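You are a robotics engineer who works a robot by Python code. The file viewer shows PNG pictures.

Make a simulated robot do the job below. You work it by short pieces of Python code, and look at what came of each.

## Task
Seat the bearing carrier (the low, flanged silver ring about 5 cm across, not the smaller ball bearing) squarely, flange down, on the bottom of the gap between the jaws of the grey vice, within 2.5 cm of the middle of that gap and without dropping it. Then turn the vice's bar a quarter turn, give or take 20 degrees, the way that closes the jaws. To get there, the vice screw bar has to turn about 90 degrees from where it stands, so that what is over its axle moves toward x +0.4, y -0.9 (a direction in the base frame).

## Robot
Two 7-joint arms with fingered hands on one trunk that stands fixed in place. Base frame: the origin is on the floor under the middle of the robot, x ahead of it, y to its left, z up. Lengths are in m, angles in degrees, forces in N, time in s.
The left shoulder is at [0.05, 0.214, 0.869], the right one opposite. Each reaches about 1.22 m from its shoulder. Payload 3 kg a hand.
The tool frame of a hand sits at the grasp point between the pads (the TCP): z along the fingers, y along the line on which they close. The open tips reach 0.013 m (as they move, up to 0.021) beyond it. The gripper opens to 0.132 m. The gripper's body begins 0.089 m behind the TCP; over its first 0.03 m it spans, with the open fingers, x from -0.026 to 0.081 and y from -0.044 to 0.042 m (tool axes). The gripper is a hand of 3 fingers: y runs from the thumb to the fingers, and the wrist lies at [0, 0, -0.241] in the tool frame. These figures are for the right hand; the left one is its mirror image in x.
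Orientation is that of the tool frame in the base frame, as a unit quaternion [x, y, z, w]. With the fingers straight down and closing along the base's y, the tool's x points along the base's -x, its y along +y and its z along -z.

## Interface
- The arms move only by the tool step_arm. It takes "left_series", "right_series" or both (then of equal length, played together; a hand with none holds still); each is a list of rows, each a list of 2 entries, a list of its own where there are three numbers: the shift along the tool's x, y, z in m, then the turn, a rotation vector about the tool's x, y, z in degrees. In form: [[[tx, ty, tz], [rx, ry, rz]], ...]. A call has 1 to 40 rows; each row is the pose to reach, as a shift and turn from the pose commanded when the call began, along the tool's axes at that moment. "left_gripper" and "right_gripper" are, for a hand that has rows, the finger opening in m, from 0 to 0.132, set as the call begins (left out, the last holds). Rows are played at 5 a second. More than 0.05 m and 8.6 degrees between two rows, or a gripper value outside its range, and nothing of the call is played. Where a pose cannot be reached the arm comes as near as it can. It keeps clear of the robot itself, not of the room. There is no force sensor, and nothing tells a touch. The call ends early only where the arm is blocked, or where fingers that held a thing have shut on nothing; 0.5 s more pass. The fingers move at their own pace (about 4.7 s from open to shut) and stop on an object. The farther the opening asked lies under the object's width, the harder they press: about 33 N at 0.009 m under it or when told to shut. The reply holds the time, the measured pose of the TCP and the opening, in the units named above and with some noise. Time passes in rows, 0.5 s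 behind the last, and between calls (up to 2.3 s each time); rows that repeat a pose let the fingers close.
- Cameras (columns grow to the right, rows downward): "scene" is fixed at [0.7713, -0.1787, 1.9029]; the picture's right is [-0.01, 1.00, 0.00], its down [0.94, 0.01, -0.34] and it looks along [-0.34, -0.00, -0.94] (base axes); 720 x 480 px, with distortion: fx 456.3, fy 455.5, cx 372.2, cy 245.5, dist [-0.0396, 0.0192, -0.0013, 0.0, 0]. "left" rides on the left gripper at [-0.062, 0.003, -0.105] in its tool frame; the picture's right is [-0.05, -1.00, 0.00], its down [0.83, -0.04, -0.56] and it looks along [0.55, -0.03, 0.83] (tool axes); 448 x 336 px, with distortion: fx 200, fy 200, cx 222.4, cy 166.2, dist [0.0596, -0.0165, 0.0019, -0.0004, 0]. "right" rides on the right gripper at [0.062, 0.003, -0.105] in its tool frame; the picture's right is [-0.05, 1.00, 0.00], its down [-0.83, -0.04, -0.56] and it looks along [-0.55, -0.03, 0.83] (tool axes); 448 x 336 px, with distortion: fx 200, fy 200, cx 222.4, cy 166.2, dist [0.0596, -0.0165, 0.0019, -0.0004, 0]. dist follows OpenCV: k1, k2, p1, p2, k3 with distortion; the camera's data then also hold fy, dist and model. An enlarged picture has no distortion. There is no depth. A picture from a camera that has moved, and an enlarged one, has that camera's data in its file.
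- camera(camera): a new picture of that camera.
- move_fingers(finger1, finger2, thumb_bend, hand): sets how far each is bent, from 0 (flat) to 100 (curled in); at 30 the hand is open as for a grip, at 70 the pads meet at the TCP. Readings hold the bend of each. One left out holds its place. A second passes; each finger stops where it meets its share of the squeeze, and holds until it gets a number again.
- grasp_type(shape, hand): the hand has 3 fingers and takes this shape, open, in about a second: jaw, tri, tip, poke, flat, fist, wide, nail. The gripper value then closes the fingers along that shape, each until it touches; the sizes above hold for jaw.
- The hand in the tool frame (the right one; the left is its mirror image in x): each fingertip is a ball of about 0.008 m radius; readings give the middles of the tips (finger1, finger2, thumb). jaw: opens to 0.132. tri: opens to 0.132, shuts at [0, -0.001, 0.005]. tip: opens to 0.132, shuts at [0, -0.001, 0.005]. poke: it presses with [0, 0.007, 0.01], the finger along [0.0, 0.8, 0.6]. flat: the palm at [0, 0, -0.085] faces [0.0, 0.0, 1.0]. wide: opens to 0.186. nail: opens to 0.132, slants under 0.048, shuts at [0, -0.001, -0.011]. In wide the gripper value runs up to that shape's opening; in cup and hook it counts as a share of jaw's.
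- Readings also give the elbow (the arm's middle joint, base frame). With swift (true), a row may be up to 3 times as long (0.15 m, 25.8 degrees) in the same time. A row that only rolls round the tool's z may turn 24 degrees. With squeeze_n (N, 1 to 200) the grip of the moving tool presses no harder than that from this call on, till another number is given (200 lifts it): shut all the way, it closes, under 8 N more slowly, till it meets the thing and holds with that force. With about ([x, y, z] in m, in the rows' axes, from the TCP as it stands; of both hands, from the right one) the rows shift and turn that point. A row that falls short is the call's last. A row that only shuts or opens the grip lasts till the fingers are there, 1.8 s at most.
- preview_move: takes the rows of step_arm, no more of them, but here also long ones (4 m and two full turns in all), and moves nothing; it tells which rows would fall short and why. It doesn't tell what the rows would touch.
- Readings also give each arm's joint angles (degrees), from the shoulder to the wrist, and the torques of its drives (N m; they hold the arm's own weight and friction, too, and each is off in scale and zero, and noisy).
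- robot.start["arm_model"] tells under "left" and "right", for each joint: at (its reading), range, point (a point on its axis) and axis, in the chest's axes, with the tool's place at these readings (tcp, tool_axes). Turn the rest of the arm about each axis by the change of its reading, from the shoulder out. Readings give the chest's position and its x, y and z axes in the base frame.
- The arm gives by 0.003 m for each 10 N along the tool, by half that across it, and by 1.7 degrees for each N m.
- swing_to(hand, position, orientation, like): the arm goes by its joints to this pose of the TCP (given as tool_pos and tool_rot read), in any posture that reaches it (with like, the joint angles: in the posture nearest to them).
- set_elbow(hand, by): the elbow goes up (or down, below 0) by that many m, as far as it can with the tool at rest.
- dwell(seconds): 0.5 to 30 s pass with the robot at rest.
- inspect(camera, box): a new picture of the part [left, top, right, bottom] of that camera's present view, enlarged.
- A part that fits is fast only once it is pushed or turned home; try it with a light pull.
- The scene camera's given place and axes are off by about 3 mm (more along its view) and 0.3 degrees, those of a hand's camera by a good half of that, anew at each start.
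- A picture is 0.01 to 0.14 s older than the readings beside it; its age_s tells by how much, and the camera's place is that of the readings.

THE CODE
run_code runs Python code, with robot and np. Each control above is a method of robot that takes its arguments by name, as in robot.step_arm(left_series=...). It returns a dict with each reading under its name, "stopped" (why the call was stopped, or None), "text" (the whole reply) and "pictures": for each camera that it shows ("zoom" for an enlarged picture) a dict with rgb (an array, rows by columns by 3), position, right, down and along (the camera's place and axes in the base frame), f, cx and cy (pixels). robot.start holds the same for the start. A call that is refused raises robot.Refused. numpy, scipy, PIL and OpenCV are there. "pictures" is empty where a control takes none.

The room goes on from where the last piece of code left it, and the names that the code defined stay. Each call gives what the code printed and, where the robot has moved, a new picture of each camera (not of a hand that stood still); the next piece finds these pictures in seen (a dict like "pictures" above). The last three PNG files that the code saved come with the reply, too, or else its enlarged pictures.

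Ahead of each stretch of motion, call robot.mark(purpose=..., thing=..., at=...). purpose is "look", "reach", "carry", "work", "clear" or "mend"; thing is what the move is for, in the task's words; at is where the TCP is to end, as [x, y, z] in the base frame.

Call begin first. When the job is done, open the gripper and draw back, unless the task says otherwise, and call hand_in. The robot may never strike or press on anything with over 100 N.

Request:
begin()

```text
The code runs in /workdir/runs/start0.
time: 0.0
left_tool_pos: [0.4343, -0.03, 1.1995]
left_tool_rot: [0.269, 0.963, 0.001, 0.0]
left_finger_gap: 0.1321
left_shape: jaw
left_bend: [30.0, 30.0, 30.0]
left_fingertips: [[-0.012, 0.0739, 0.0051], [0.0121, 0.0741, 0.0045], [0.0005, -0.0747, 0.0044]]
left_joint angles: [-29.8, 3.5, -1.4, 16.0, 2.8, 35.1, 89.9]
left_joint torques: [0.5, -11.7, 0.68, -3.36, 0.03, -0.02, -0.01]
left_elbow: [0.2227, 0.0964, 1.4917]
right_tool_pos: [0.3515, -0.4012, 1.2222]
right_tool_rot: [0.268, 0.963, 0.0, -0.001]
right_finger_gap: 0.1321
right_shape: jaw
right_bend: [30.0, 30.0, 30.0]
right_fingertips: [[0.011, 0.0737, 0.0051], [-0.0125, 0.0742, 0.005], [-0.0001, -0.0754, 0.0041]]
right_joint angles: [29.4, -1.3, 1.3, 19.4, -2.6, 35.4, -88.8]
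right_joint torques: [-0.5, -7.65, -0.53, -5.4, -0.02, 0.0, -0.02]
right_elbow: [0.1329, -0.2728, 1.5083]
chest position: [-0.0009, 0.0008, 0.9534]
chest axes: [[1.0, 0.0, 0.0], [0.0, 1.0, 0.0], [0.0, 0.0, 1.0]]
at 0 s; pictures: scene, right, left
```

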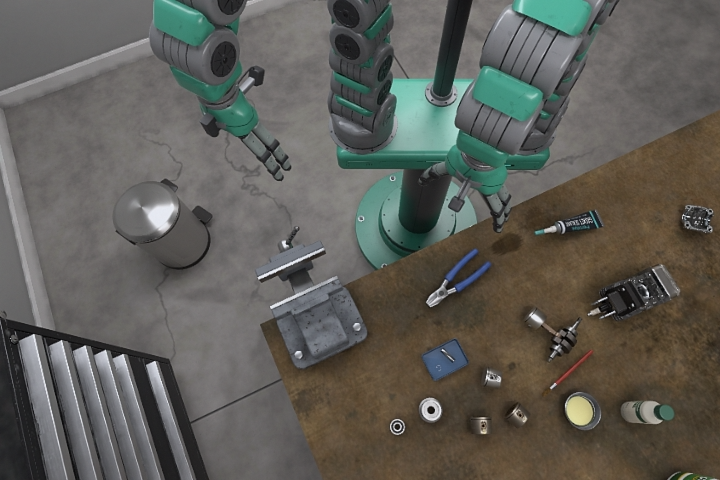

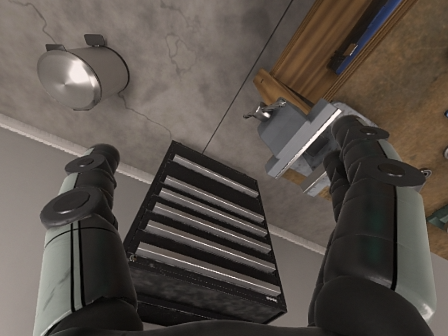

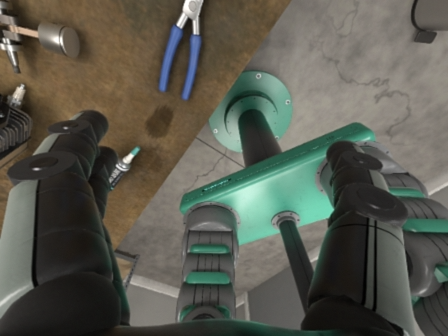

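```python
import cv2, pickle
from PIL import Image
print(robot.start.keys())
print(robot.start['arm_model'])
for k,v in robot.start['pictures'].items():
    print(k,{a:b for a,b in v.items() if a!='rgb'})
z1=robot.inspect(camera='scene',box=[240,210,390,380])
z2=robot.inspect(camera='scene',box=[380,380,460,445])
z3=robot.inspect(camera='right',box=[230,75,370,205])
for i,z in enumerate([z1,z2,z3]):
    p=z['pictures']['zoom']; print({a:b for a,b in p.items() if a!='rgb'},p['rgb'].shape)
    Image.fromarray(p['rgb']).save(f'z{i}.png')
```

```text
dict_keys(['stopped', 'text', 'time', 'left_tool_pos', 'left_tool_rot', 'left_finger_gap', 'left_shape', 'left_bend', 'left_fingertips', 'left_joint angles', 'left_joint torques', 'left_elbow', 'right_tool_pos', 'right_tool_rot', 'right_finger_gap', 'right_shape', 'right_bend', 'right_fingertips', 'right_joint angles', 'right_joint torques', 'right_elbow', 'chest position', 'chest axes', 'pictures', 'arm_model'])
{'left': {'at': [-29.84, 3.48, -1.38, 16.04, 2.81, 35.13, 89.9], 'range': [[-141.0, 141.0], [-24.0, 37.0], [-36.0, 36.0], [-17.0, 37.0], [-164.0, 164.0], [-39.0, 39.0], [-172.0, 172.0]], 'point': [[0.05, 0.2138, -0.085], [0.062, 0.2069, 0.1508], [0.0849, 0.1916, 0.2998], [0.2203, 0.0994, 0.5372], [0.2828, 0.0617, 0.5572], [0.4353, -0.0302, 0.487], [0.4353, -0.0302, 0.427]], 'axis': [[0.0, 0.0, 1.0], [1.4925, 2.6024, 0.0], [-1.7061, 0.9785, 0.3628], [2.018, 3.4485, 0.1892], [-0.8258, 0.4978, -0.265], [1.5488, 2.5693, -0.0001], [0.0002, -0.0001, 1.0]], 'slides': [False, False, False, False, False, False, False], 'tcp': [0.4352, -0.0302, 0.2456], 'tool_axes': [[-0.8555, 0.5178, 0.0002], [0.5178, 0.8555, 0.0], [-0.0002, 0.0001, -1.0]]}, 'right': {'at': [29.38, -1.34, 1.26, 19.43, -2.6, 35.43, -88.76], 'range': [[-141.0, 141.0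], [-24.0, 37.0], [-36.0, 36.0], [-17.0, 37.0], [-164.0, 164.0], [-39.0, 39.0], [-172.0, 172.0]], 'point': [[0.05, -0.2137, -0.085], [0.0454, -0.2111, 0.1514], [0.0353, -0.2074, 0.3025], [0.1343, -0.2755, 0.5573], [0.1973, -0.3118, 0.5786], [0.3518, -0.4008, 0.5103], [0.3518, -0.4008, 0.4503]], 'axis': [[0.0, 0.0, -1.0], [1.472, 2.614, 0.0], [1.7384, -0.9789, 0.14], [1.9501, 3.488, 0.175], [0.8318, -0.4791, 0.2803], [1.4972, 2.5997, 0.0004], [0.0001, 0.0001, -1.0]], 'slides': [False, False, False, False, False, False, False], 'tcp': [0.3518, -0.4007, 0.269], 'tool_axes': [[-0.8556, 0.5177, 0.0], [0.5177, 0.8556, 0.0001], [0.0001, 0.0001, -1.0]]}}
scene {'position': array([ 0.7713, -0.1787,  1.9029]), 'right': array([-0.0074,  1.    ,  0.    ]), 'down': array([ 0.9407,  0.007 , -0.339 ]), 'along': array([-0.339 , -0.0025, -0.9408]), 'f': 456.3, 'cx': 372.2, 'cy': 245.5, 'fy': 455.5, 'dist': array([-0.0396,  0.0192, -0.0013,  0.    ,  0.    ]), 'model': 'radial', 'age_s': 0.086}
right {'position': array([ 0.3003, -0.3668,  1.3287]), 'right': array([0.5616, 0.8274, 0.0015]), 'down': array([ 0.6873, -0.4675,  0.556 ]), 'along': array([ 0.4607, -0.3111, -0.8312]), 'f': 200.0, 'cx': 222.4, 'cy': 166.2, 'fy': 200.0, 'dist': array([ 0.0596, -0.0165,  0.0019, -0.0004,  0.    ]), 'model': 'radial', 'age_s': 0.072}
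left {'position': array([ 0.4899, -0.0601,  1.305 ]), 'right': array([-0.4723, -0.8814,  0.0016]), 'down': array([-0.7321,  0.3933,  0.5562]), 'along': array([-0.491 ,  0.2615, -0.831 ]), 'f': 200.0, 'cx': 222.4, 'cy': 166.2, 'fy': 200.0, 'dist': array([ 0.0596, -0.0165,  0.0019, -0.0004,  0.    ]), 'model': 'radial', 'age_s': 0.068}
{'position': array([ 0.7713, -0.1787,  1.9029]), 'right': array([-0.0074,  1.    ,  0.    ]), 'down': array([ 0.9407,  0.007 , -0.339 ]), 'along': array([-0.339 , -0.0025, -0.9408]), 'f': 1283.1, 'cx': 521.9, 'cy': 100.1, 'age_s': 0.086} (482, 720, 3)
{'position': array([ 0.7713, -0.1787,  1.9029]), 'right': array([-0.0074,  1.    ,  0.    ]), 'down': array([ 0.9407,  0.007 , -0.339 ]), 'along': array([-0.339 , -0.0025, -0.9408]), 'f': 3305.6, 'cx': 10.5, 'cy': -980.5, 'age_s': 0.086} (482, 720, 3)
{'position': array([ 0.3003, -0.3668,  1.3287]), 'right': array([0.5616, 0.8274, 0.0015]), 'down': array([ 0.6873, -0.4675,  0.556 ]), 'along': array([ 0.4607, -0.3111, -0.8312]), 'f': 516.0, 'cx': 28.5, 'cy': 233.0, 'age_s': 0.072} (333, 448, 3)
at 0 s; pictures: z0.png, z1.png, z2.png
```

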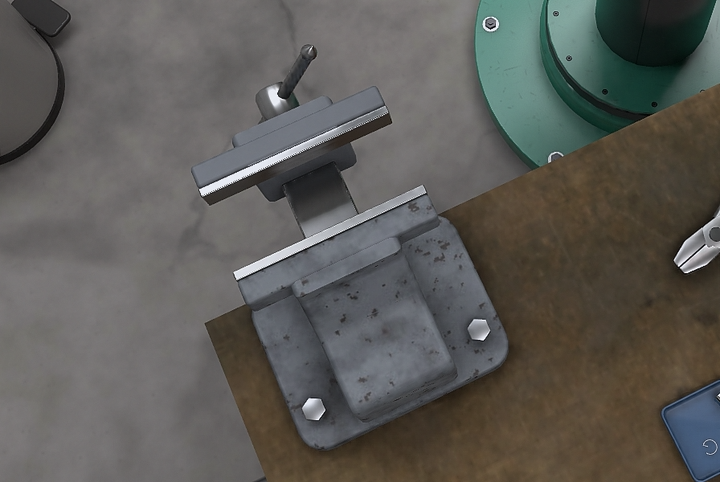

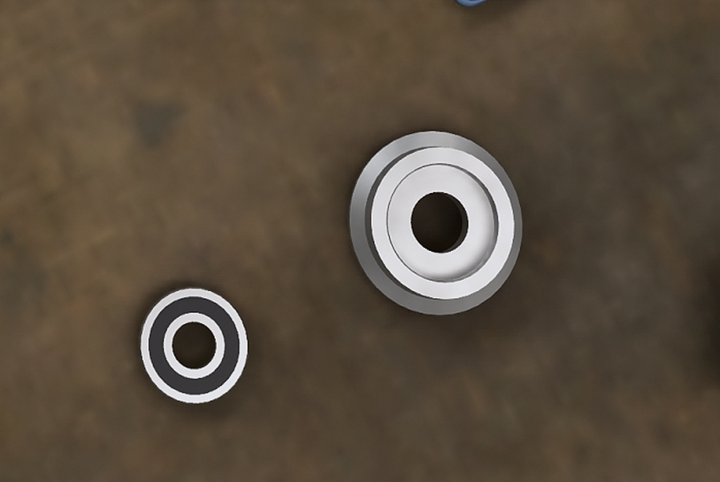

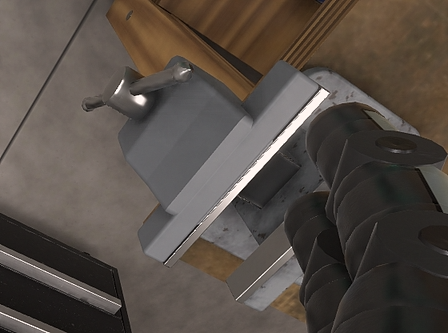

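```python
def zoom(cam,box,name=None,scale=1):
    z=robot.inspect(camera=cam,box=box)['pictures']['zoom']
    if name:
        im=Image.fromarray(z['rgb'])
        if scale!=1: im=im.resize((im.width*scale,im.height*scale),Image.BICUBIC)
        im.save(name+'.png')
    return z
def ray(p,uv):
    u,v=uv
    if 'dist' in p:
        K=np.array([[p['f'],0,p['cx']],[0,p['fy'],p['cy']],[0,0,1]])
        x,y=cv2.undistortPoints(np.array([[[u,v]]],float),K,np.array(p['dist'],float))[0,0]
    else:
        x=(u-p['cx'])/p['f'];y=(v-p['cy'])/p.get('fy',p['f'])
    d=np.array(p['along'])+x*np.array(p['right'])+y*np.array(p['down'])
    return np.array(p['position'],float),d/np.linalg.norm(d)
def proj(p,X):
    X=np.array(X,float)-p['position']
    c=np.stack([X@p['right'],X@p['down'],X@p['along']],-1)
    if 'dist' in p:
        K=np.array([[p['f'],0,p['cx']],[0,p['fy'],p['cy']],[0,0,1]])
        o=cv2.projectPoints(c.reshape(-1,1,3),np.zeros(3),np.zeros(3),K,np.array(p['dist'],float))[0].reshape(c.shape[:-1]+(2,))
        return o
    return np.stack([p['cx']+p['f']*c[...,0]/c[...,2],p['cy']+p.get('fy',p['f'])*c[...,1]/c[...,2]],-1)
def tri(*obs):
    A=np.zeros((3,3));b=np.zeros(3);rs=[]
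    for p,uv in obs:
        o,d=ray(p,uv);M=np.eye(3)-np.outer(d,d);A+=M;b+=M@o;rs.append((o,M))
    X=np.linalg.solve(A,b)
    return X,[round(float(np.linalg.norm(M@(X-o))),4) for o,M in rs]
def atz(p,uv,z):
    o,d=ray(p,uv);return o+d*(z-o[2])/d[2]
np.set_printoptions(precision=4,suppress=True)
A1=zoom('scene',[250,222,345,312],'a1',2)
A2=zoom('right',[235,90,295,135],'a2',2)
A3=zoom('right',[260,95,360,200],'a3',3)
for a in (A1,A2,A3): print(a['rgb'].shape,a['f'],a['cx'],a['cy'])
```

```text
(482, 720, 3) 2431.6 759.2 125.6
(333, 448, 3) 1487.6 -90.6 563.4
(333, 448, 3) 638.0 -50.3 225.4
at 0 s; pictures: a1.png, a2.png, a3.png
```

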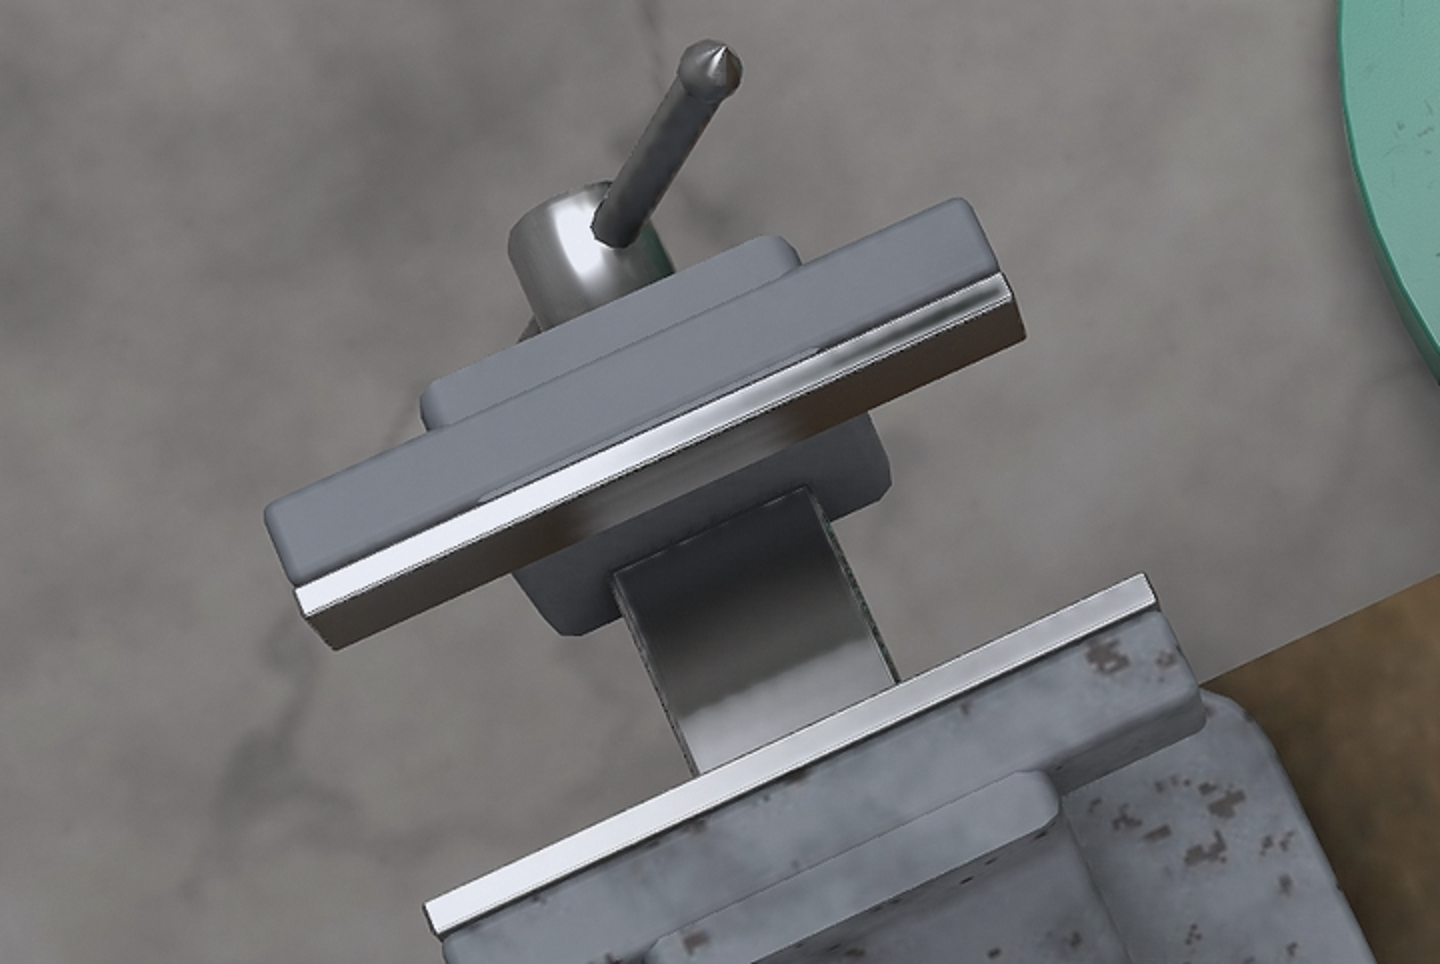

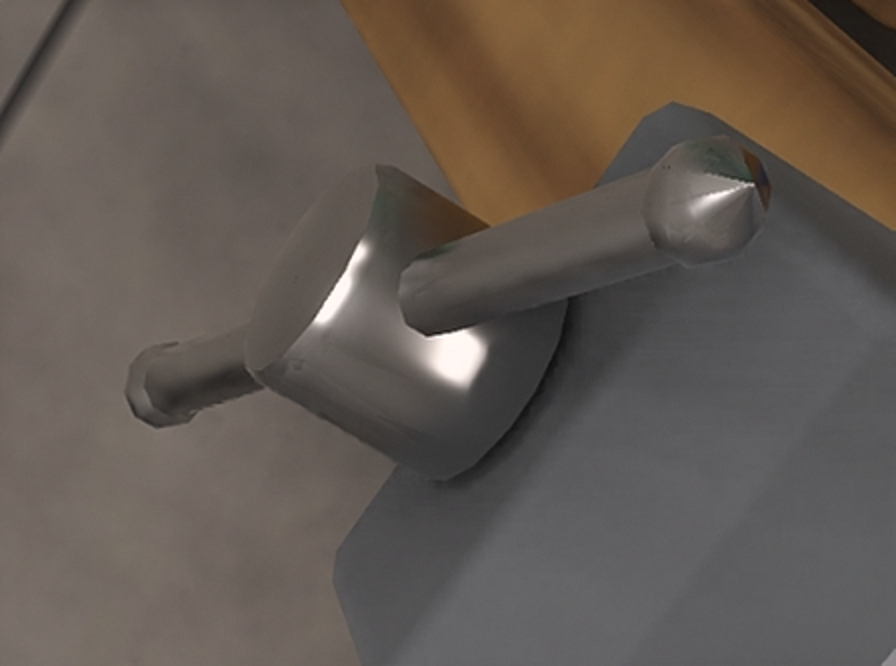

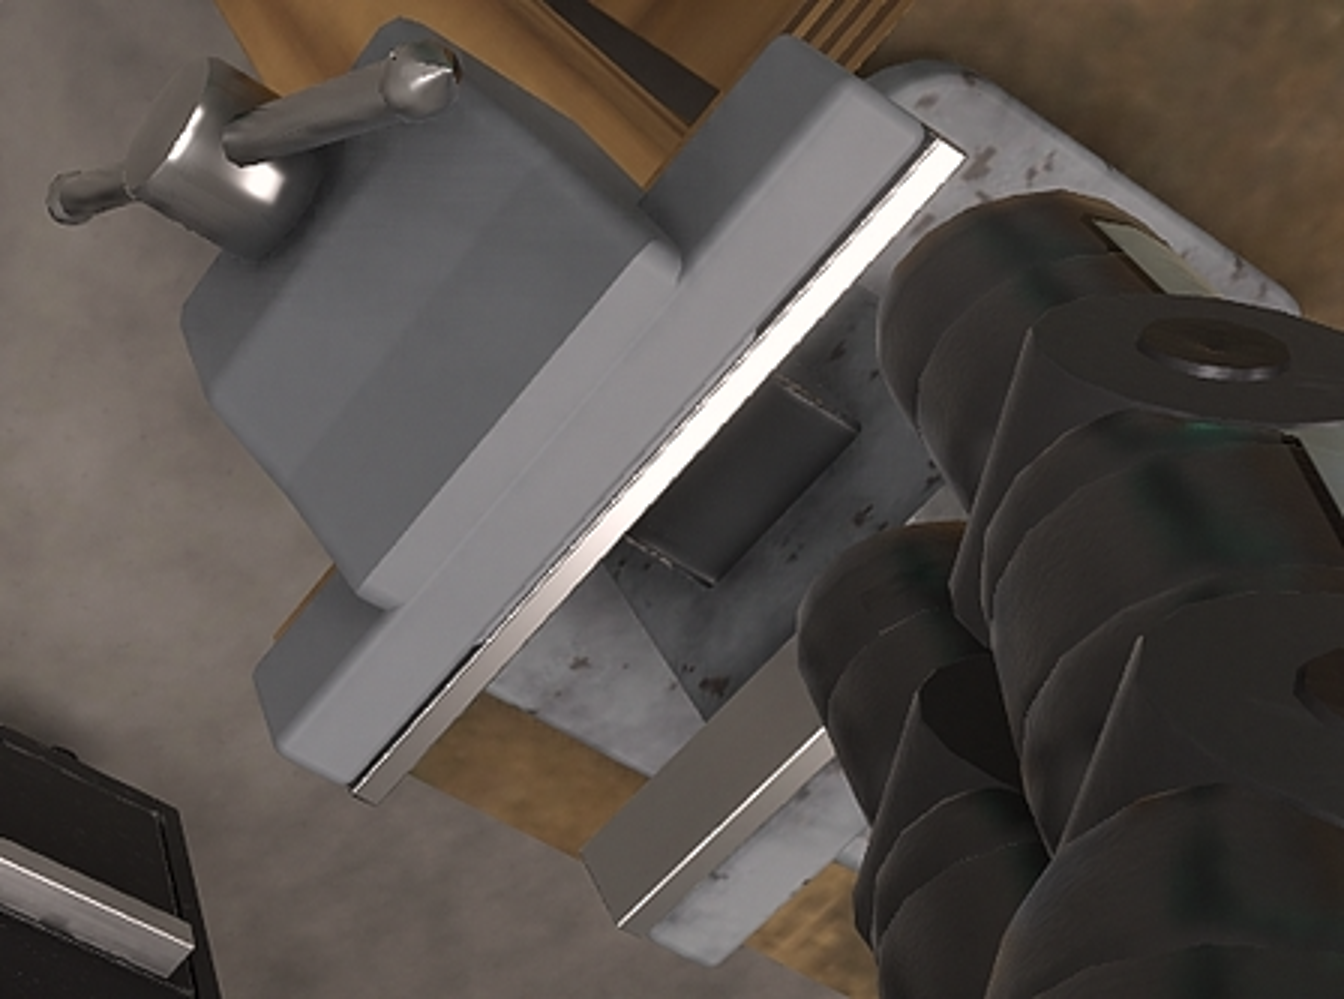

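```python
def s(uv,k): return ((uv[0]+0.5)/k-0.5,(uv[1]+0.5)/k-0.5)
P={}
for n,a,b in [('mov_inner_+y',(1013,298),(966,157)),('mov_inner_-y',(305,617),(377,805)),('fix_inner_-y',(424,905),(617,927)),('knob',(710,71),(421,80)),('knobtip',(724,46),(450,68))]:
    P[n],e=tri((A1,s(a,2)),(A3,s(b,3)));print(n,P[n],e)
print(tri((A1,s((710,71),2)),(A2,s((706,201),2))))
print('bar root',tri((A1,s((614,226),2)),(A2,s((425,295),2))))
S0=robot.start['pictures']
L1=zoom('left',[150,0,230,105],'l1',2)
S1=zoom('scene',[420,240,500,315],'s1',1)
R1=zoom('right',[235,55,300,110],'r1',2)
```

```text
mov_inner_+y [ 0.4732 -0.278   1.0449] [0.0028, 0.0028]
mov_inner_-y [ 0.5351 -0.4048  1.0459] [0.0028, 0.0028]
fix_inner_-y [ 0.5883 -0.3788  1.0461] [0.0032, 0.0032]
knob [ 0.422  -0.3401  1.0311] [0.0027, 0.0027]
knobtip [ 0.4198 -0.3364  1.0385] [0.0027, 0.0027]
(array([ 0.4221, -0.3402,  1.0313]), [0.0028, 0.0028])
bar root (array([ 0.435 , -0.3677,  0.9791]), [0.0035, 0.0035])
at 0 s; pictures: l1.png, s1.png, r1.png
```

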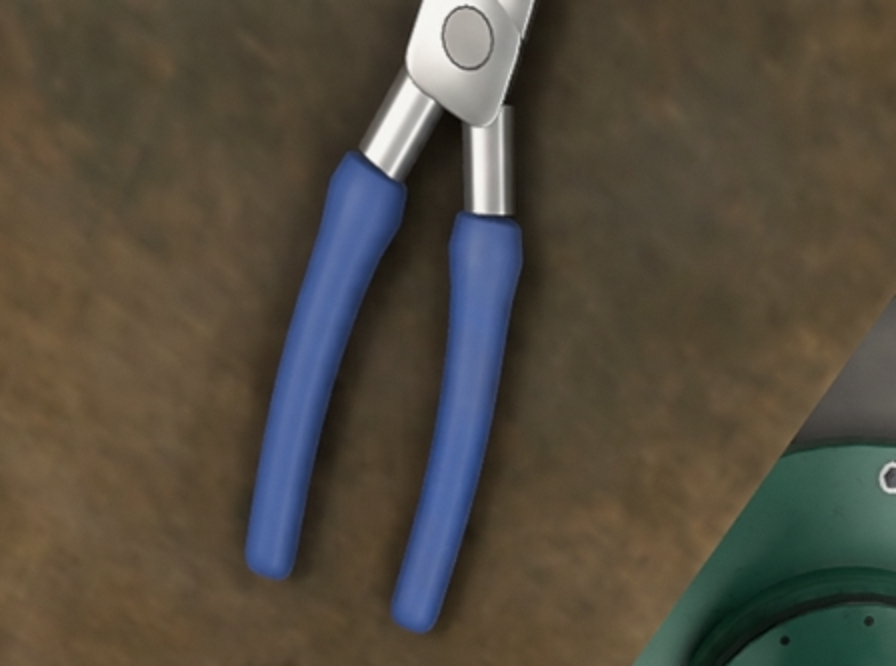

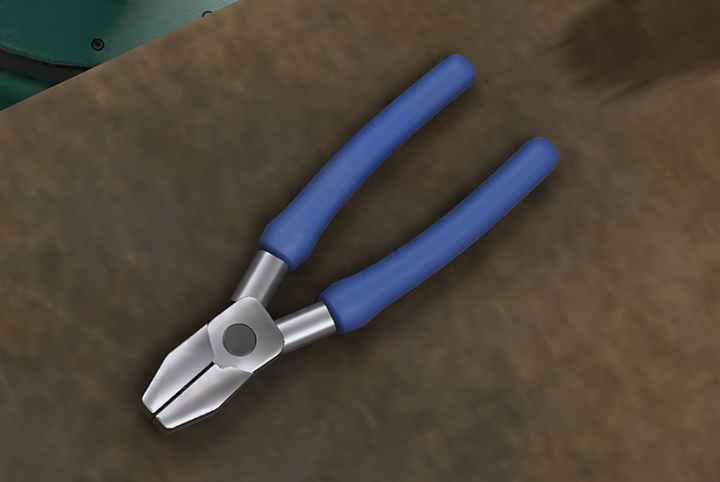

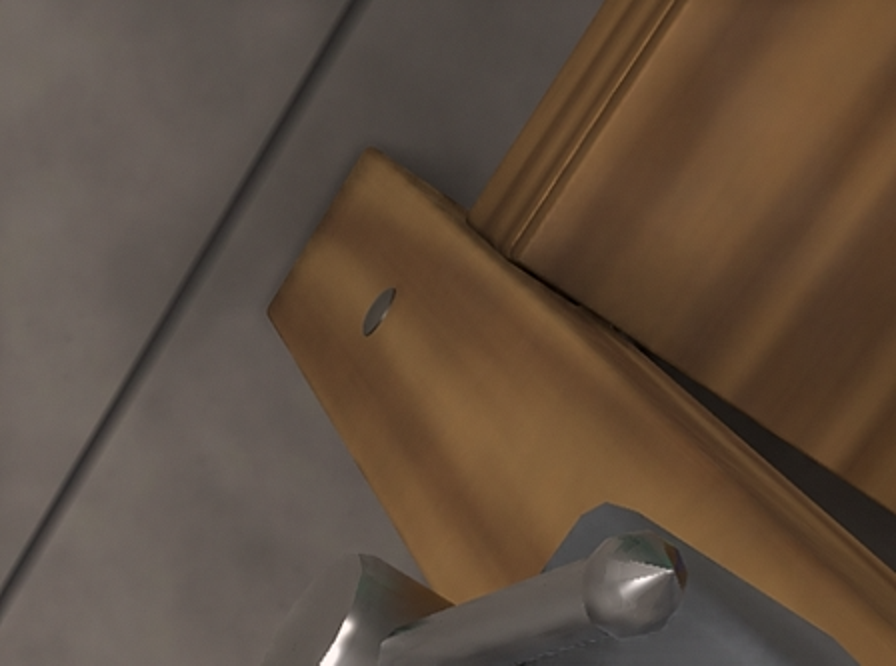

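```python
print('rivet',tri((S1,(239,340)),(L1,s((467,37),2))))
print('h1',tri((S1,(462,66)),(L1,s((414,619),2))))
print('h2',tri((S1,(546,148)),(L1,s((270,565),2))))
# vice frame
zt=1.0455
for cam,k,pts in [(A1,2,[(1013,298),(305,617),(424,905),(1143,573)]),(A3,3,[(966,157),(377,805),(617,927)])]:
    Q=[atz(cam,s(p,k),zt) for p in pts];print(np.array(Q))
    d=Q[0]-Q[1];print(np.linalg.norm(d),np.degrees(np.arctan2(d[1],d[0])),np.linalg.norm(Q[2]-Q[1]))
Z2=z2['pictures']['zoom']
for z in (0.88,0.89,0.90,0.91):
    a=atz(Z2,(349,222),z);b=atz(Z2,(522,222),z);c=atz(Z2,(435,131),z);d=atz(Z2,(437,315),z)
    print(z,(a+b)/2,(c+d)/2,np.linalg.norm(a-b),np.linalg.norm(c-d))
```

```text
rivet (array([ 0.5333, -0.0339,  0.9435]), [0.0025, 0.0025])
h1 (array([0.4322, 0.0502, 0.9315]), [0.0032, 0.0032])
h2 (array([0.4623, 0.0776, 0.9297]), [0.0035, 0.0035])
[[ 0.4722 -0.2754  1.0455]
 [ 0.5348 -0.4019  1.0455]
 [ 0.5879 -0.3758  1.0455]
 [ 0.5254 -0.2493  1.0455]]
0.1411813148051756 116.31707897120819 0.059184233884137905
[[ 0.4738 -0.2807  1.0455]
 [ 0.5362 -0.4077  1.0455]
 [ 0.59   -0.382   1.0455]]
0.14147536760400012 116.17898213332018 0.05959424456080483
0.88 [ 0.7735 -0.0551  0.88  ] [ 0.7735 -0.0549  0.88  ] 0.05030951778769332 0.0503007817899013
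0.89 [ 0.7734 -0.0563  0.89  ] [ 0.7735 -0.0561  0.89  ] 0.04981768556765528 0.04980903497408457
0.9 [ 0.7734 -0.0575  0.9   ] [ 0.7735 -0.0573  0.9   ] 0.04932585334761718 0.04931728815826773
0.91 [ 0.7734 -0.0587  0.91  ] [ 0.7735 -0.0586  0.91  ] 0.048834021127579105 0.04882554134245089
at 0 s; pictures: none, as the robot has not moved
```

```python
ang=np.radians(26.25)
U=np.array([np.cos(ang),np.sin(ang),0]);V=np.array([-np.sin(ang),np.cos(ang),0]);Z=np.array([0,0,1.])
Cs=np.mean([atz(A1,s(p,2),zt) for p in [(1013,298),(305,617),(424,905),(1143,573)]],0)
Cr=(atz(A3,s((966,157),3),zt)+atz(A3,s((617,927),3),zt))/2
print(Cs,Cr)
def uv(X,C): return np.array([(X-C)@U,(X-C)@V,X[2]])
for z in (1.0,0.99,0.985,0.98,0.975,0.97):
    print(z,[uv(atz(A1,s(p,2),z),Cs)[:2] for p in [(611,574),(812,486),(692,773),(901,680)]],[uv(atz(A3,s(p,3),z),Cr)[:2] for p in [(709,588),(860,429)]])
print('left vs scene',atz(S1,(239,340),0.9435),atz(L1,s((467,37),2),0.9435))
B1=zoom('right',[295,130,330,165],'b1',2)
B2=zoom('scene',[280,260,325,298],'b2',2)
B3=zoom('scene',[412,392,450,428],'b3',2)
```

```text
[ 0.5301 -0.3256  1.0455] [ 0.5319 -0.3313  1.0455]
1.0 [array([-0.0283, -0.0195]), array([-0.0278,  0.0223]), array([ 0.0148, -0.0205]), array([0.0153, 0.0225])] [array([ 0.0248, -0.0167]), array([0.0247, 0.0238])]
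0.99 [array([-0.0318, -0.02  ]), array([-0.0312,  0.0223]), array([ 0.0118, -0.021 ]), array([0.0124, 0.0225])] [array([ 0.0324, -0.0194]), array([0.0323, 0.0224])]
0.985 [array([-0.0335, -0.0202]), array([-0.0329,  0.0223]), array([ 0.0103, -0.0212]), array([0.0109, 0.0225])] [array([ 0.0361, -0.0207]), array([0.0361, 0.0217])]
0.98 [array([-0.0352, -0.0205]), array([-0.0346,  0.0223]), array([ 0.0089, -0.0215]), array([0.0095, 0.0224])] [array([ 0.0399, -0.022 ]), array([0.0398, 0.021 ])]
0.975 [array([-0.0369, -0.0207]), array([-0.0364,  0.0223]), array([ 0.0074, -0.0217]), array([0.008 , 0.0224])] [array([ 0.0437, -0.0233]), array([0.0436, 0.0203])]
0.97 [array([-0.0386, -0.0209]), array([-0.0381,  0.0223]), array([ 0.0059, -0.022 ]), array([0.0065, 0.0224])] [array([ 0.0475, -0.0247]), array([0.0474, 0.0196])]
left vs scene [ 0.5338 -0.0315  0.9435] [ 0.5326 -0.0364  0.9435]
at 0 s; pictures: b1.png, b2.png, b3.png
```

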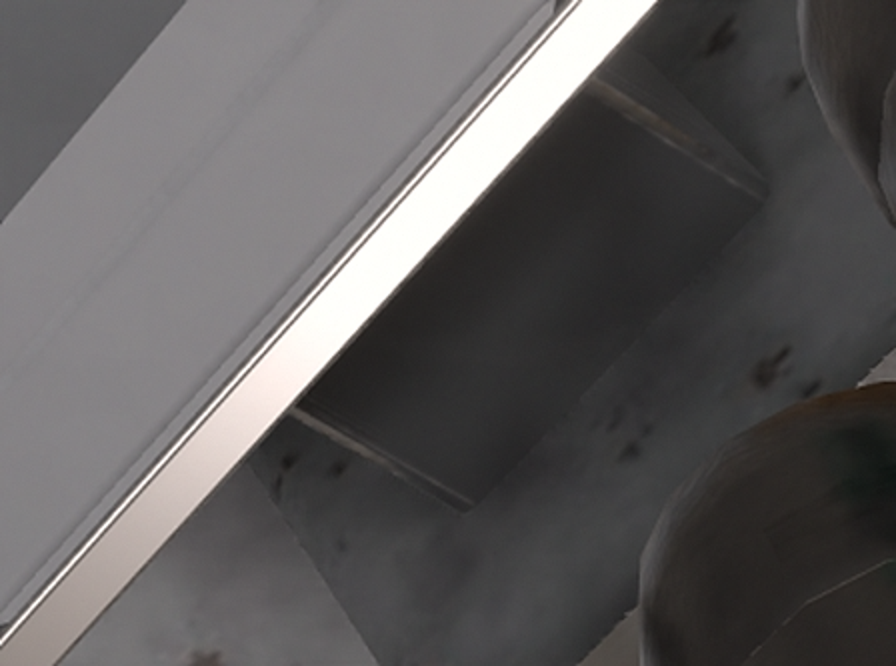

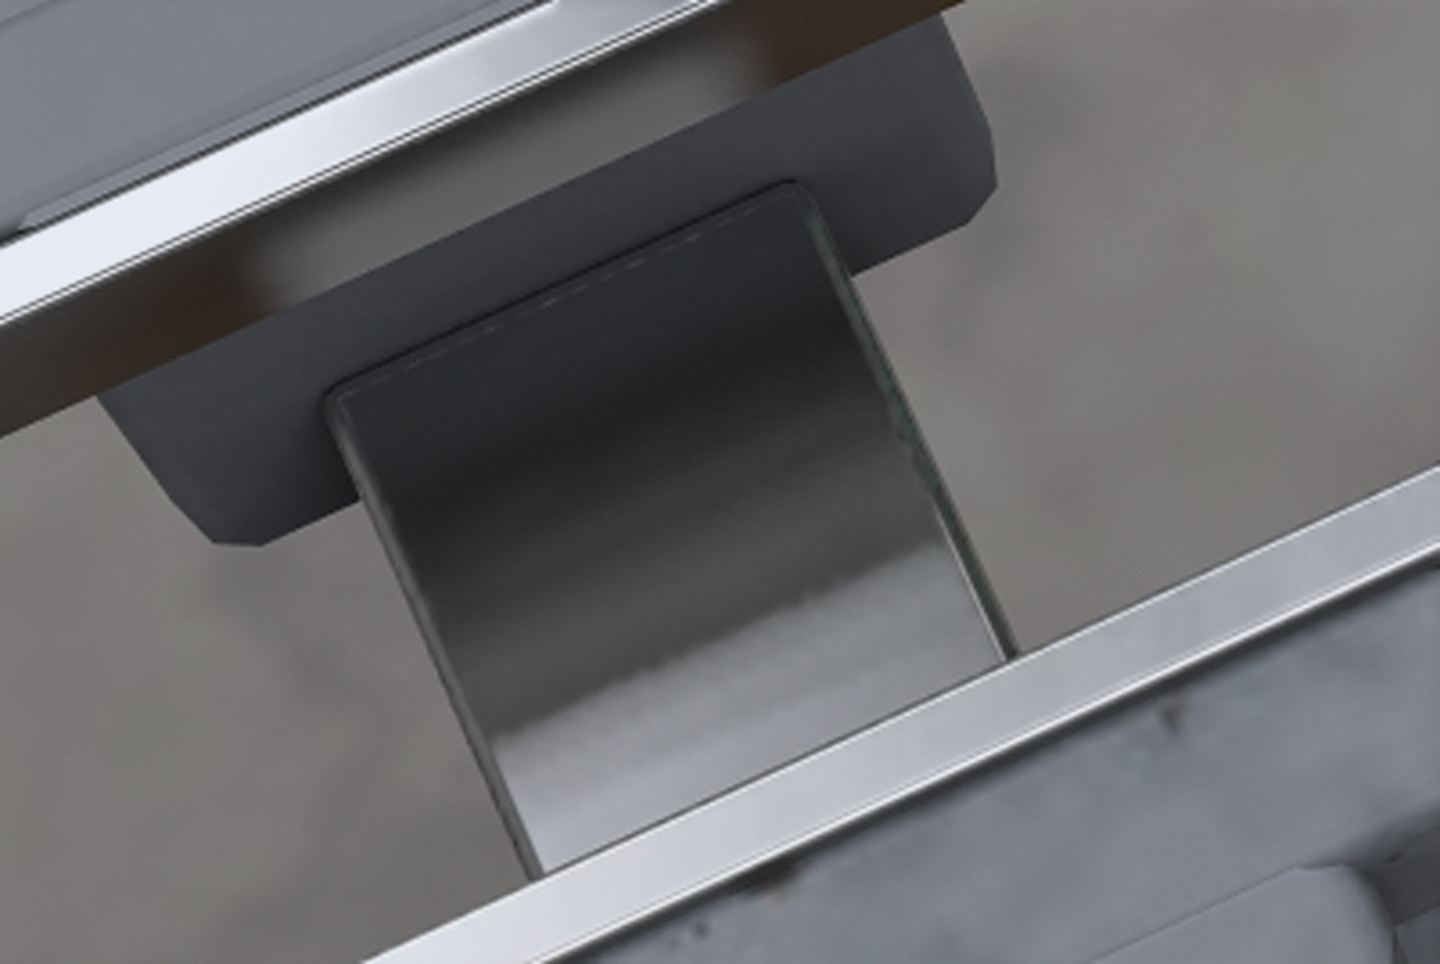

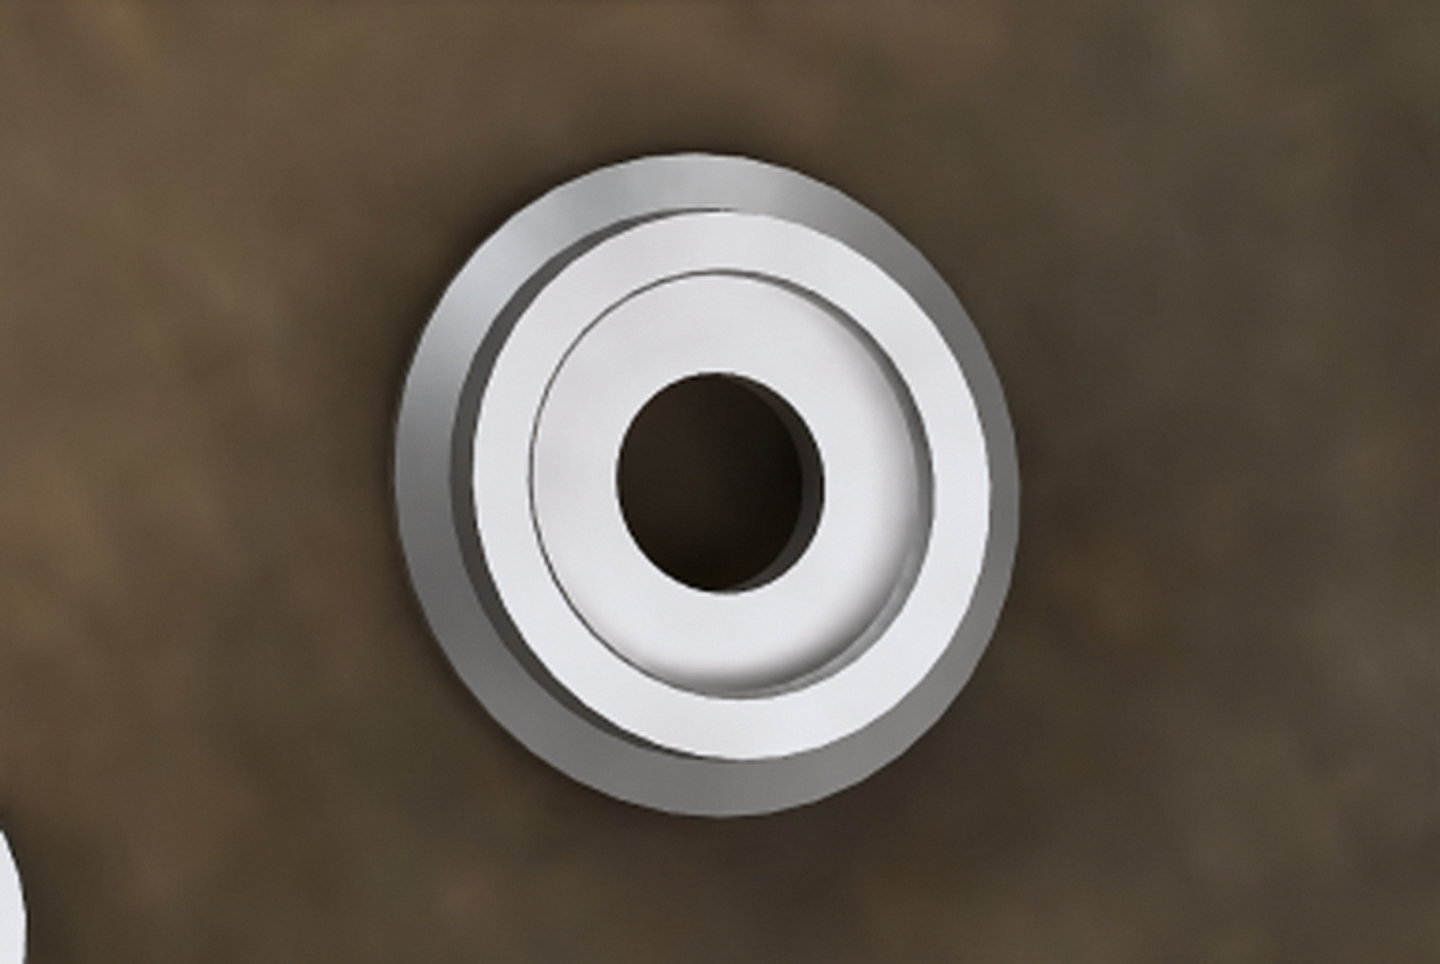

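```python
from scipy.spatial.transform import Rotation as Rot, Slerp
F1=zoom('scene',[225,120,305,190],'f1',2)
F2=zoom('scene',[410,140,530,240],'f2',2)
F3=zoom('right',[310,100,448,230],'f3',2)
st=robot.start
cmd={h:(np.array(st[h+'_tool_pos']),Rot.from_quat(st[h+'_tool_rot'])) for h in ('left','right')}
def down(yaw):
    y=np.array([np.cos(np.radians(yaw)),np.sin(np.radians(yaw)),0]);z=-Z
    return Rot.from_matrix(np.stack([np.cross(y,z),y,z],1))
def rel(h,poses,base=None):
    p0,R0=base or cmd[h]
    return [[R0.inv().apply(np.array(p)-p0).tolist(),(R0.inv()*R).as_rotvec(degrees=True).tolist()] for p,R in poses]
for h in ('left','right'):
    for yw in (116.25,):
        poses=[([0.774,-0.066,1.08],down(yw)),([0.774,-0.066,0.95],down(yw)),([0.75,-0.1,1.1],down(yw)),([0.532,-0.331,1.1],down(yw)),([0.532,-0.331,1.01],down(yw))]
        r=robot.preview_move(**{h+'_series':rel(h,poses)})
        print(h,yw,r['text'])
```

```text
left 116.25 left hand would fall short: row 1, 2, 3, 4, 5 (row 1: joint 6 at its end (1 is at the shoulder); short by 0.112 m and 17.0 degrees; another posture of the arm reaches the last pose)
left fingertips at the last pose, as now bent (base frame): [[0.511, -0.26, 1.005], [0.489, -0.27, 1.005], [0.566, -0.399, 1.006]]
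right 116.25 right hand would fall short: row 1, 2, 3 (row 1: joint 6 at its end (1 is at the shoulder); short by 0.055 m and 6.0 degrees; another posture of the arm reaches the last pose)
right fingertips at the last pose, as now bent (base frame): [[0.489, -0.27, 1.006], [0.511, -0.259, 1.006], [0.566, -0.398, 1.007]]
at 0 s; pictures: scene, f1.png, f2.png, f3.png
```

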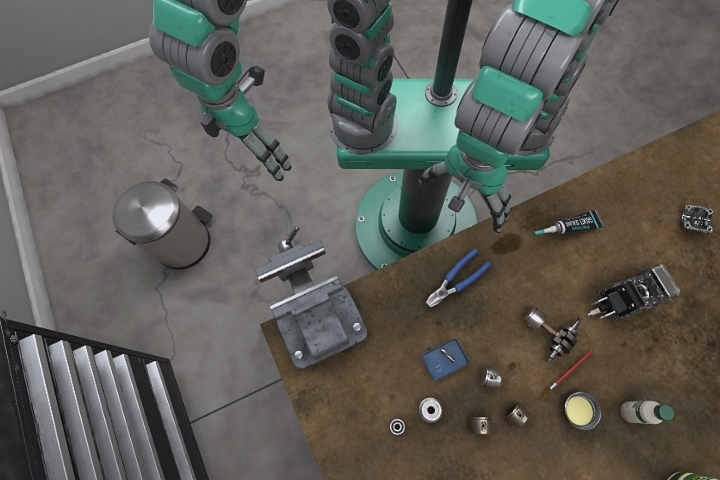

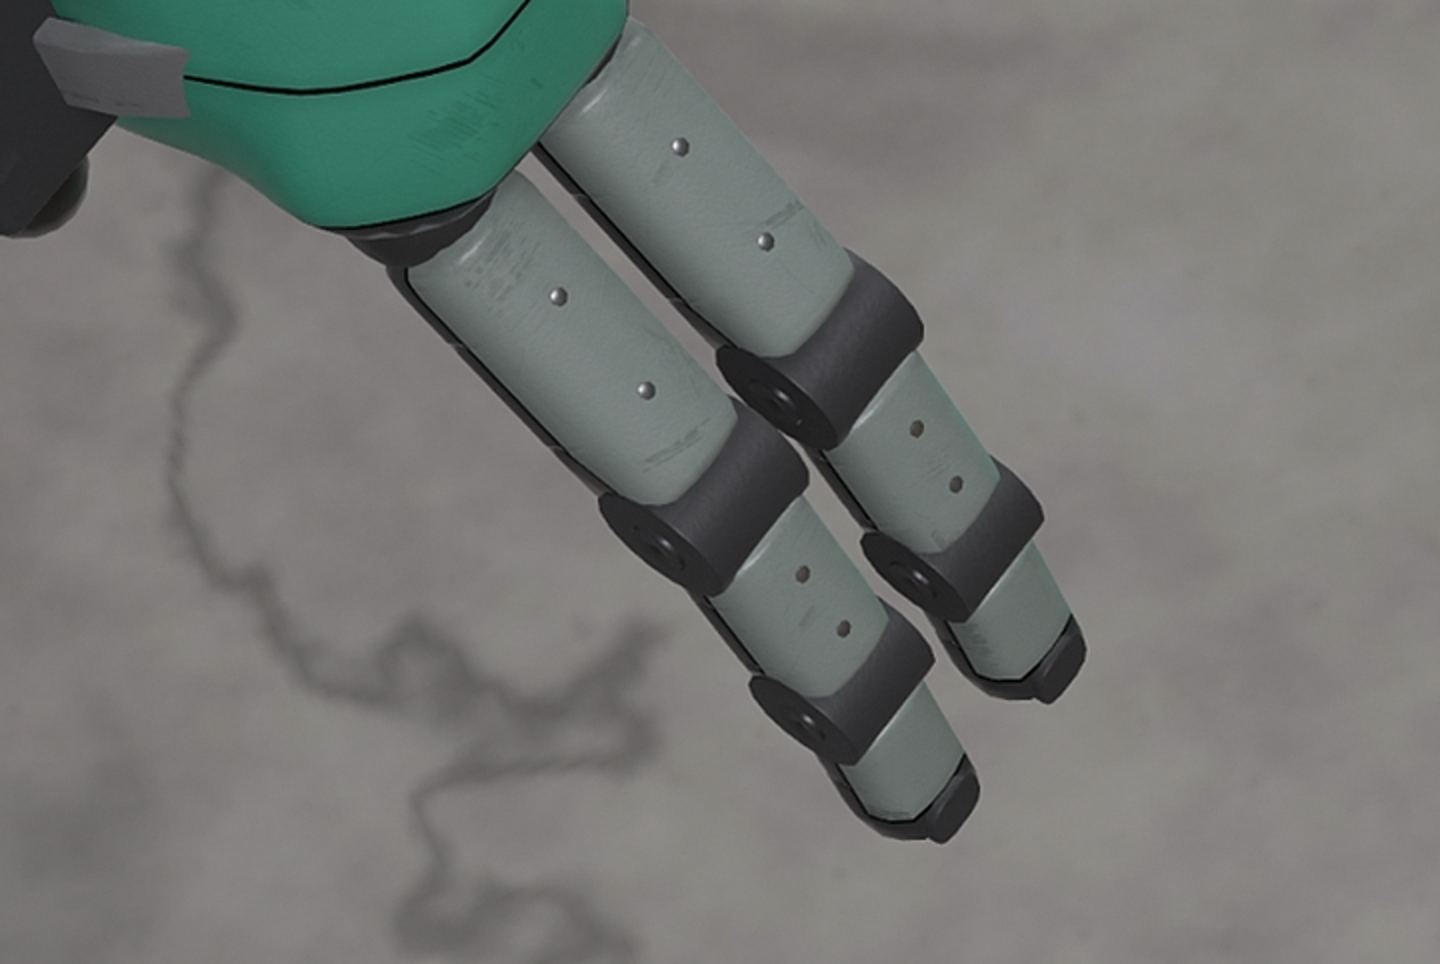

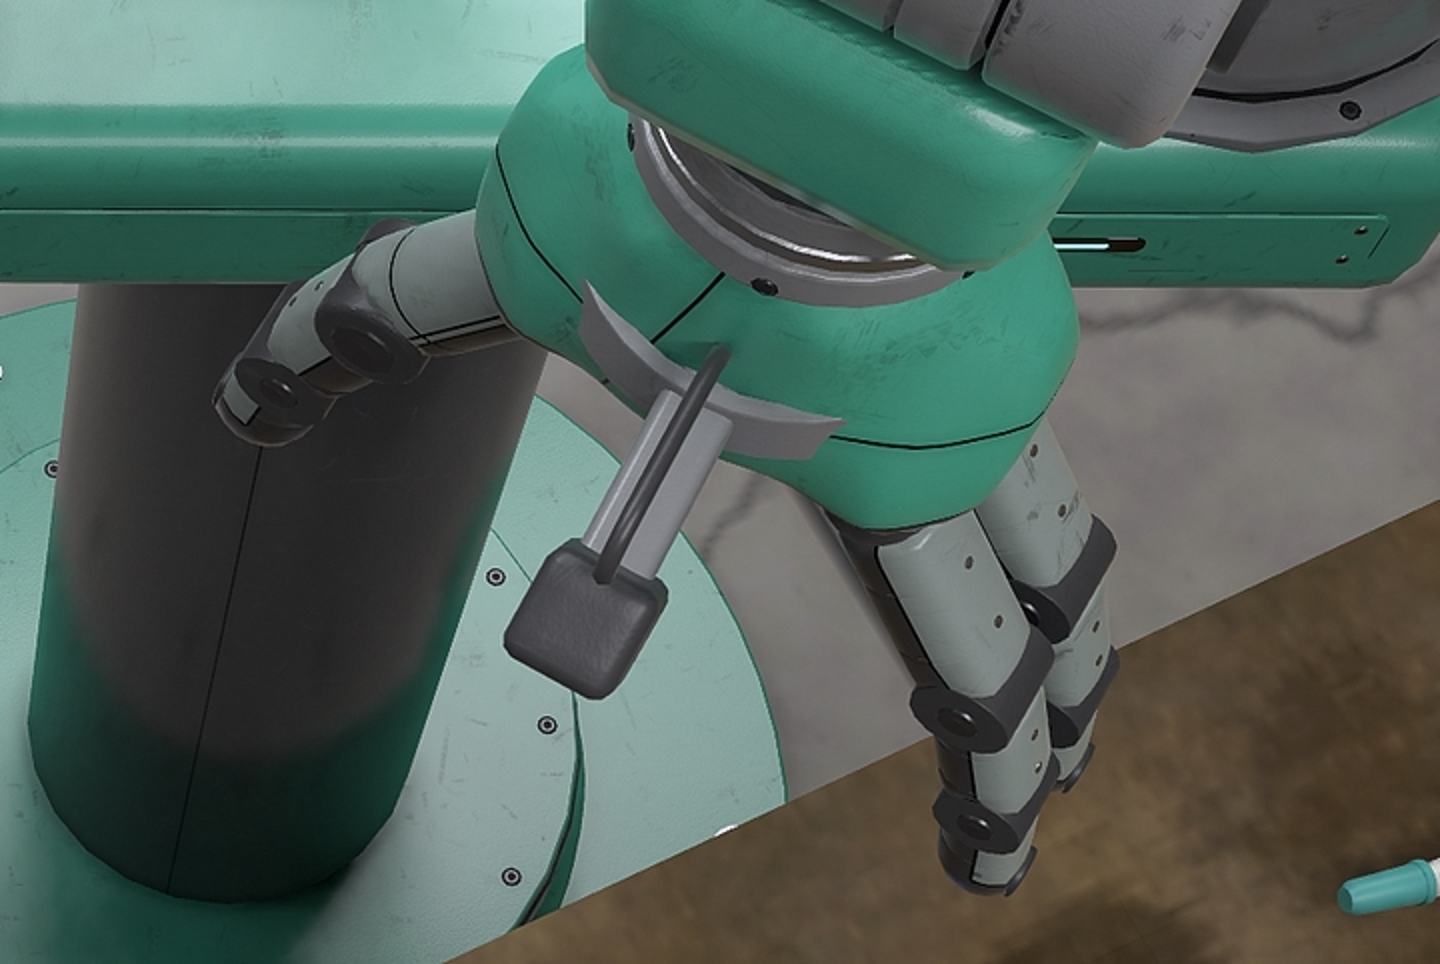

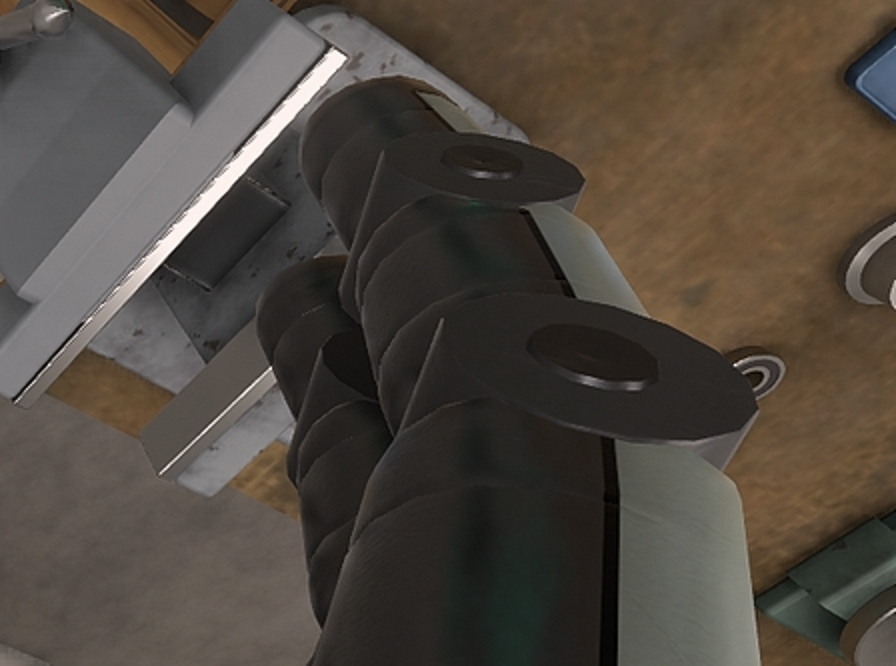

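```python
from scipy.optimize import least_squares
AM=robot.start['arm_model'];CH=np.array([0,0,0.9535])
def fk(h,q,pts=False):
    m=AM[h];R=Rot.identity();t=np.zeros(3);out=[]
    for i in range(7):
        a=np.array(m['axis'][i]);p=np.array(m['point'][i])
        out.append(R.apply(p)+t+CH)
        Ri=Rot.from_rotvec(a*np.radians(q[i]-m['at'][i]))
        t=t+R.apply(p-Ri.apply(p));R=R*Ri
    T=R.apply(m['tcp'])+t+CH;RR=R*Rot.from_matrix(np.array(m['tool_axes']).T)
    return (T,RR,out) if pts else (T,RR)
def ik(h,p,R,q0=None,margin=0.5):
    m=AM[h];rg=np.array(m['range']);q0=np.array(m['at'] if q0 is None else q0,float)
    lo,hi=rg[:,0]+margin,rg[:,1]-margin
    q0=np.clip(q0,lo+1e-3,hi-1e-3)
    def f(q):
        T,RR=fk(h,q)
        return np.r_[(T-p)*1000,(RR*R.inv()).as_rotvec(degrees=True)*5,(q-q0)*np.array([1,3,2,4,1,3,0.3])*0.003]
    r=least_squares(f,q0,bounds=(lo,hi))
    return r.x,np.linalg.norm(r.fun[:3]),np.linalg.norm(r.fun[3:6])/5
for h in ('right','left'):
    sh=np.array([0.05,-0.214 if h=='right' else 0.214,0])
    d=np.array([0.774,-0.066,0])-sh;d/=np.linalg.norm(d);ax=np.cross(d,Z)
    for z in (0.95,0.98,1.02,1.08):
        for lean in (0,5,10,15,20):
            R=Rot.from_rotvec(ax*np.radians(lean))*down(105)
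            q,e1,e2=ik(h,np.array([0.774,-0.066,z]),R)
            print(h,z,lean,q.round(1),round(e1,1),round(e2,1))
            if e1<0.2:break
G1=zoom('right',[405,125,448,185],'g1',2)
```

```text
right 0.95 0 [-12.2  21.3   0.3  -1.6  -0.3  38.5 -93.5] 42.6 7.3
right 0.95 5 [-12.1  21.4   0.3  -2.   -0.3  37.8 -93.5] 30.7 5.2
right 0.95 10 [-12.1  21.4   0.3  -2.   -0.3  36.8 -93.5] 18.4 3.1
right 0.95 15 [-12.1  21.5   0.3  -2.   -0.3  35.8 -93.5] 6.1 1.0
right 0.95 20 [ -7.4  19.1  -2.8   3.    2.7  30.2 -91.8] 0.0 0.0
right 0.98 0 [-12.2  20.1   0.3  -1.   -0.3  38.5 -93.5] 44.3 8.0
right 0.98 5 [-12.1  20.6   0.3  -2.   -0.3  38.5 -93.5] 33.1 5.6
right 0.98 10 [-12.1  20.6   0.3  -2.   -0.3  37.5 -93.5] 20.8 3.5
right 0.98 15 [-12.1  20.7   0.3  -2.   -0.3  36.5 -93.5] 8.5 1.4
right 0.98 20 [ -8.3  18.7  -2.2   1.9   2.2  32.  -92.1] 0.0 0.0
right 1.02 0 [-12.2  18.7   0.3  -0.2  -0.4  38.5 -93.5] 48.0 9.1
right 1.02 5 [-12.2  19.2   0.3  -1.1  -0.3  38.5 -93.5] 36.6 6.5
right 1.02 10 [-12.1  19.6   0.3  -2.   -0.3  38.3 -93.5] 25.1 4.2
right 1.02 15 [-12.1  19.6   0.3  -2.   -0.3  37.3 -93.5] 12.8 2.1
right 1.02 20 [-12.1  19.6   0.3  -2.   -0.3  36.3 -93.5] 0.5 0.1
right 1.08 0 [-12.2  16.8   0.3   0.8  -0.4  38.5 -93.5] 56.0 11.2
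right 1.08 5 [-12.2  17.1   0.3  -0.1  -0.4  38.5 -93.5] 44.6 8.5
right 1.08 10 [-12.2  17.5   0.3  -1.   -0.4  38.5 -93.5] 33.2 6.0
right 1.08 15 [-12.2  18.    0.3  -2.   -0.4  38.4 -93.5] 21.6 3.6
right 1.08 20 [-12.2  18.    0.3  -2.   -0.4  37.4 -93.5] 9.3 1.6
left 0.95 0 [-20.5  22.5  -0.3  -2.7   0.3  38.5 126.2] 46.8 7.9
left 0.95 5 [-20.5  22.5  -0.3  -2.7   0.3  37.5 126.2] 34.6 5.8
left 0.95 10 [-20.5  22.6  -0.3  -2.7   0.2  36.5 126.2] 22.3 3.7
left 0.95 15 [-20.5  22.6  -0.3  -2.7   0.2  35.4 126.2] 10.1 1.7
left 0.95 20 [-21.1  21.2   0.1   0.3   0.   31.7 125.9] 0.0 0.0
left 0.98 0 [-20.5  21.5  -0.3  -2.1   0.3  38.5 126.2] 48.4 8.5
left 0.98 5 [-20.5  21.7  -0.3  -2.7   0.3  38.1 126.2] 36.9 6.2
left 0.98 10 [-20.5  21.8  -0.3  -2.7   0.3  37.1 126.2] 24.6 4.1
left 0.98 15 [-20.5  21.8  -0.3  -2.7   0.3  36.1 126.2] 12.4 2.1
left 0.98 20 [-20.5  21.8  -0.3  -2.7   0.3  35.1 126.2] 0.1 0.0
left 1.02 0 [-20.5  20.1  -0.3  -1.3   0.3  38.5 126.2] 51.8 9.6
left 1.02 5 [-20.5  20.5  -0.3  -2.3   0.3  38.5 126.2] 40.7 7.1
left 1.02 10 [-20.5  20.7  -0.3  -2.7   0.3  37.9 126.2] 28.9 4.9
left 1.02 15 [-20.5  20.7  -0.3  -2.7   0.3  36.9 126.2] 16.6 2.8
left 1.02 20 [-20.5  20.8  -0.3  -2.7   0.3  35.9 126.2] 4.3 0.7
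left 1.08 0 [-20.5  18.1  -0.3  -0.4   0.4  38.5 126.2] 59.5 11.6
left 1.08 5 [-20.5  18.5  -0.3  -1.3   0.4  38.5 126.2] 48.3 9.0
left 1.08 10 [-20.5  18.9  -0.3  -2.2   0.4  38.5 126.2] 37.0 6.5
left 1.08 15 [-20.5  19.2  -0.3  -2.7   0.4  38.  126.2] 25.2 4.2
left 1.08 20 [-20.5  19.2  -0.3  -2.7   0.4  37.  126.2] 12.9 2.2
at 0 s; pictures: g1.png
```

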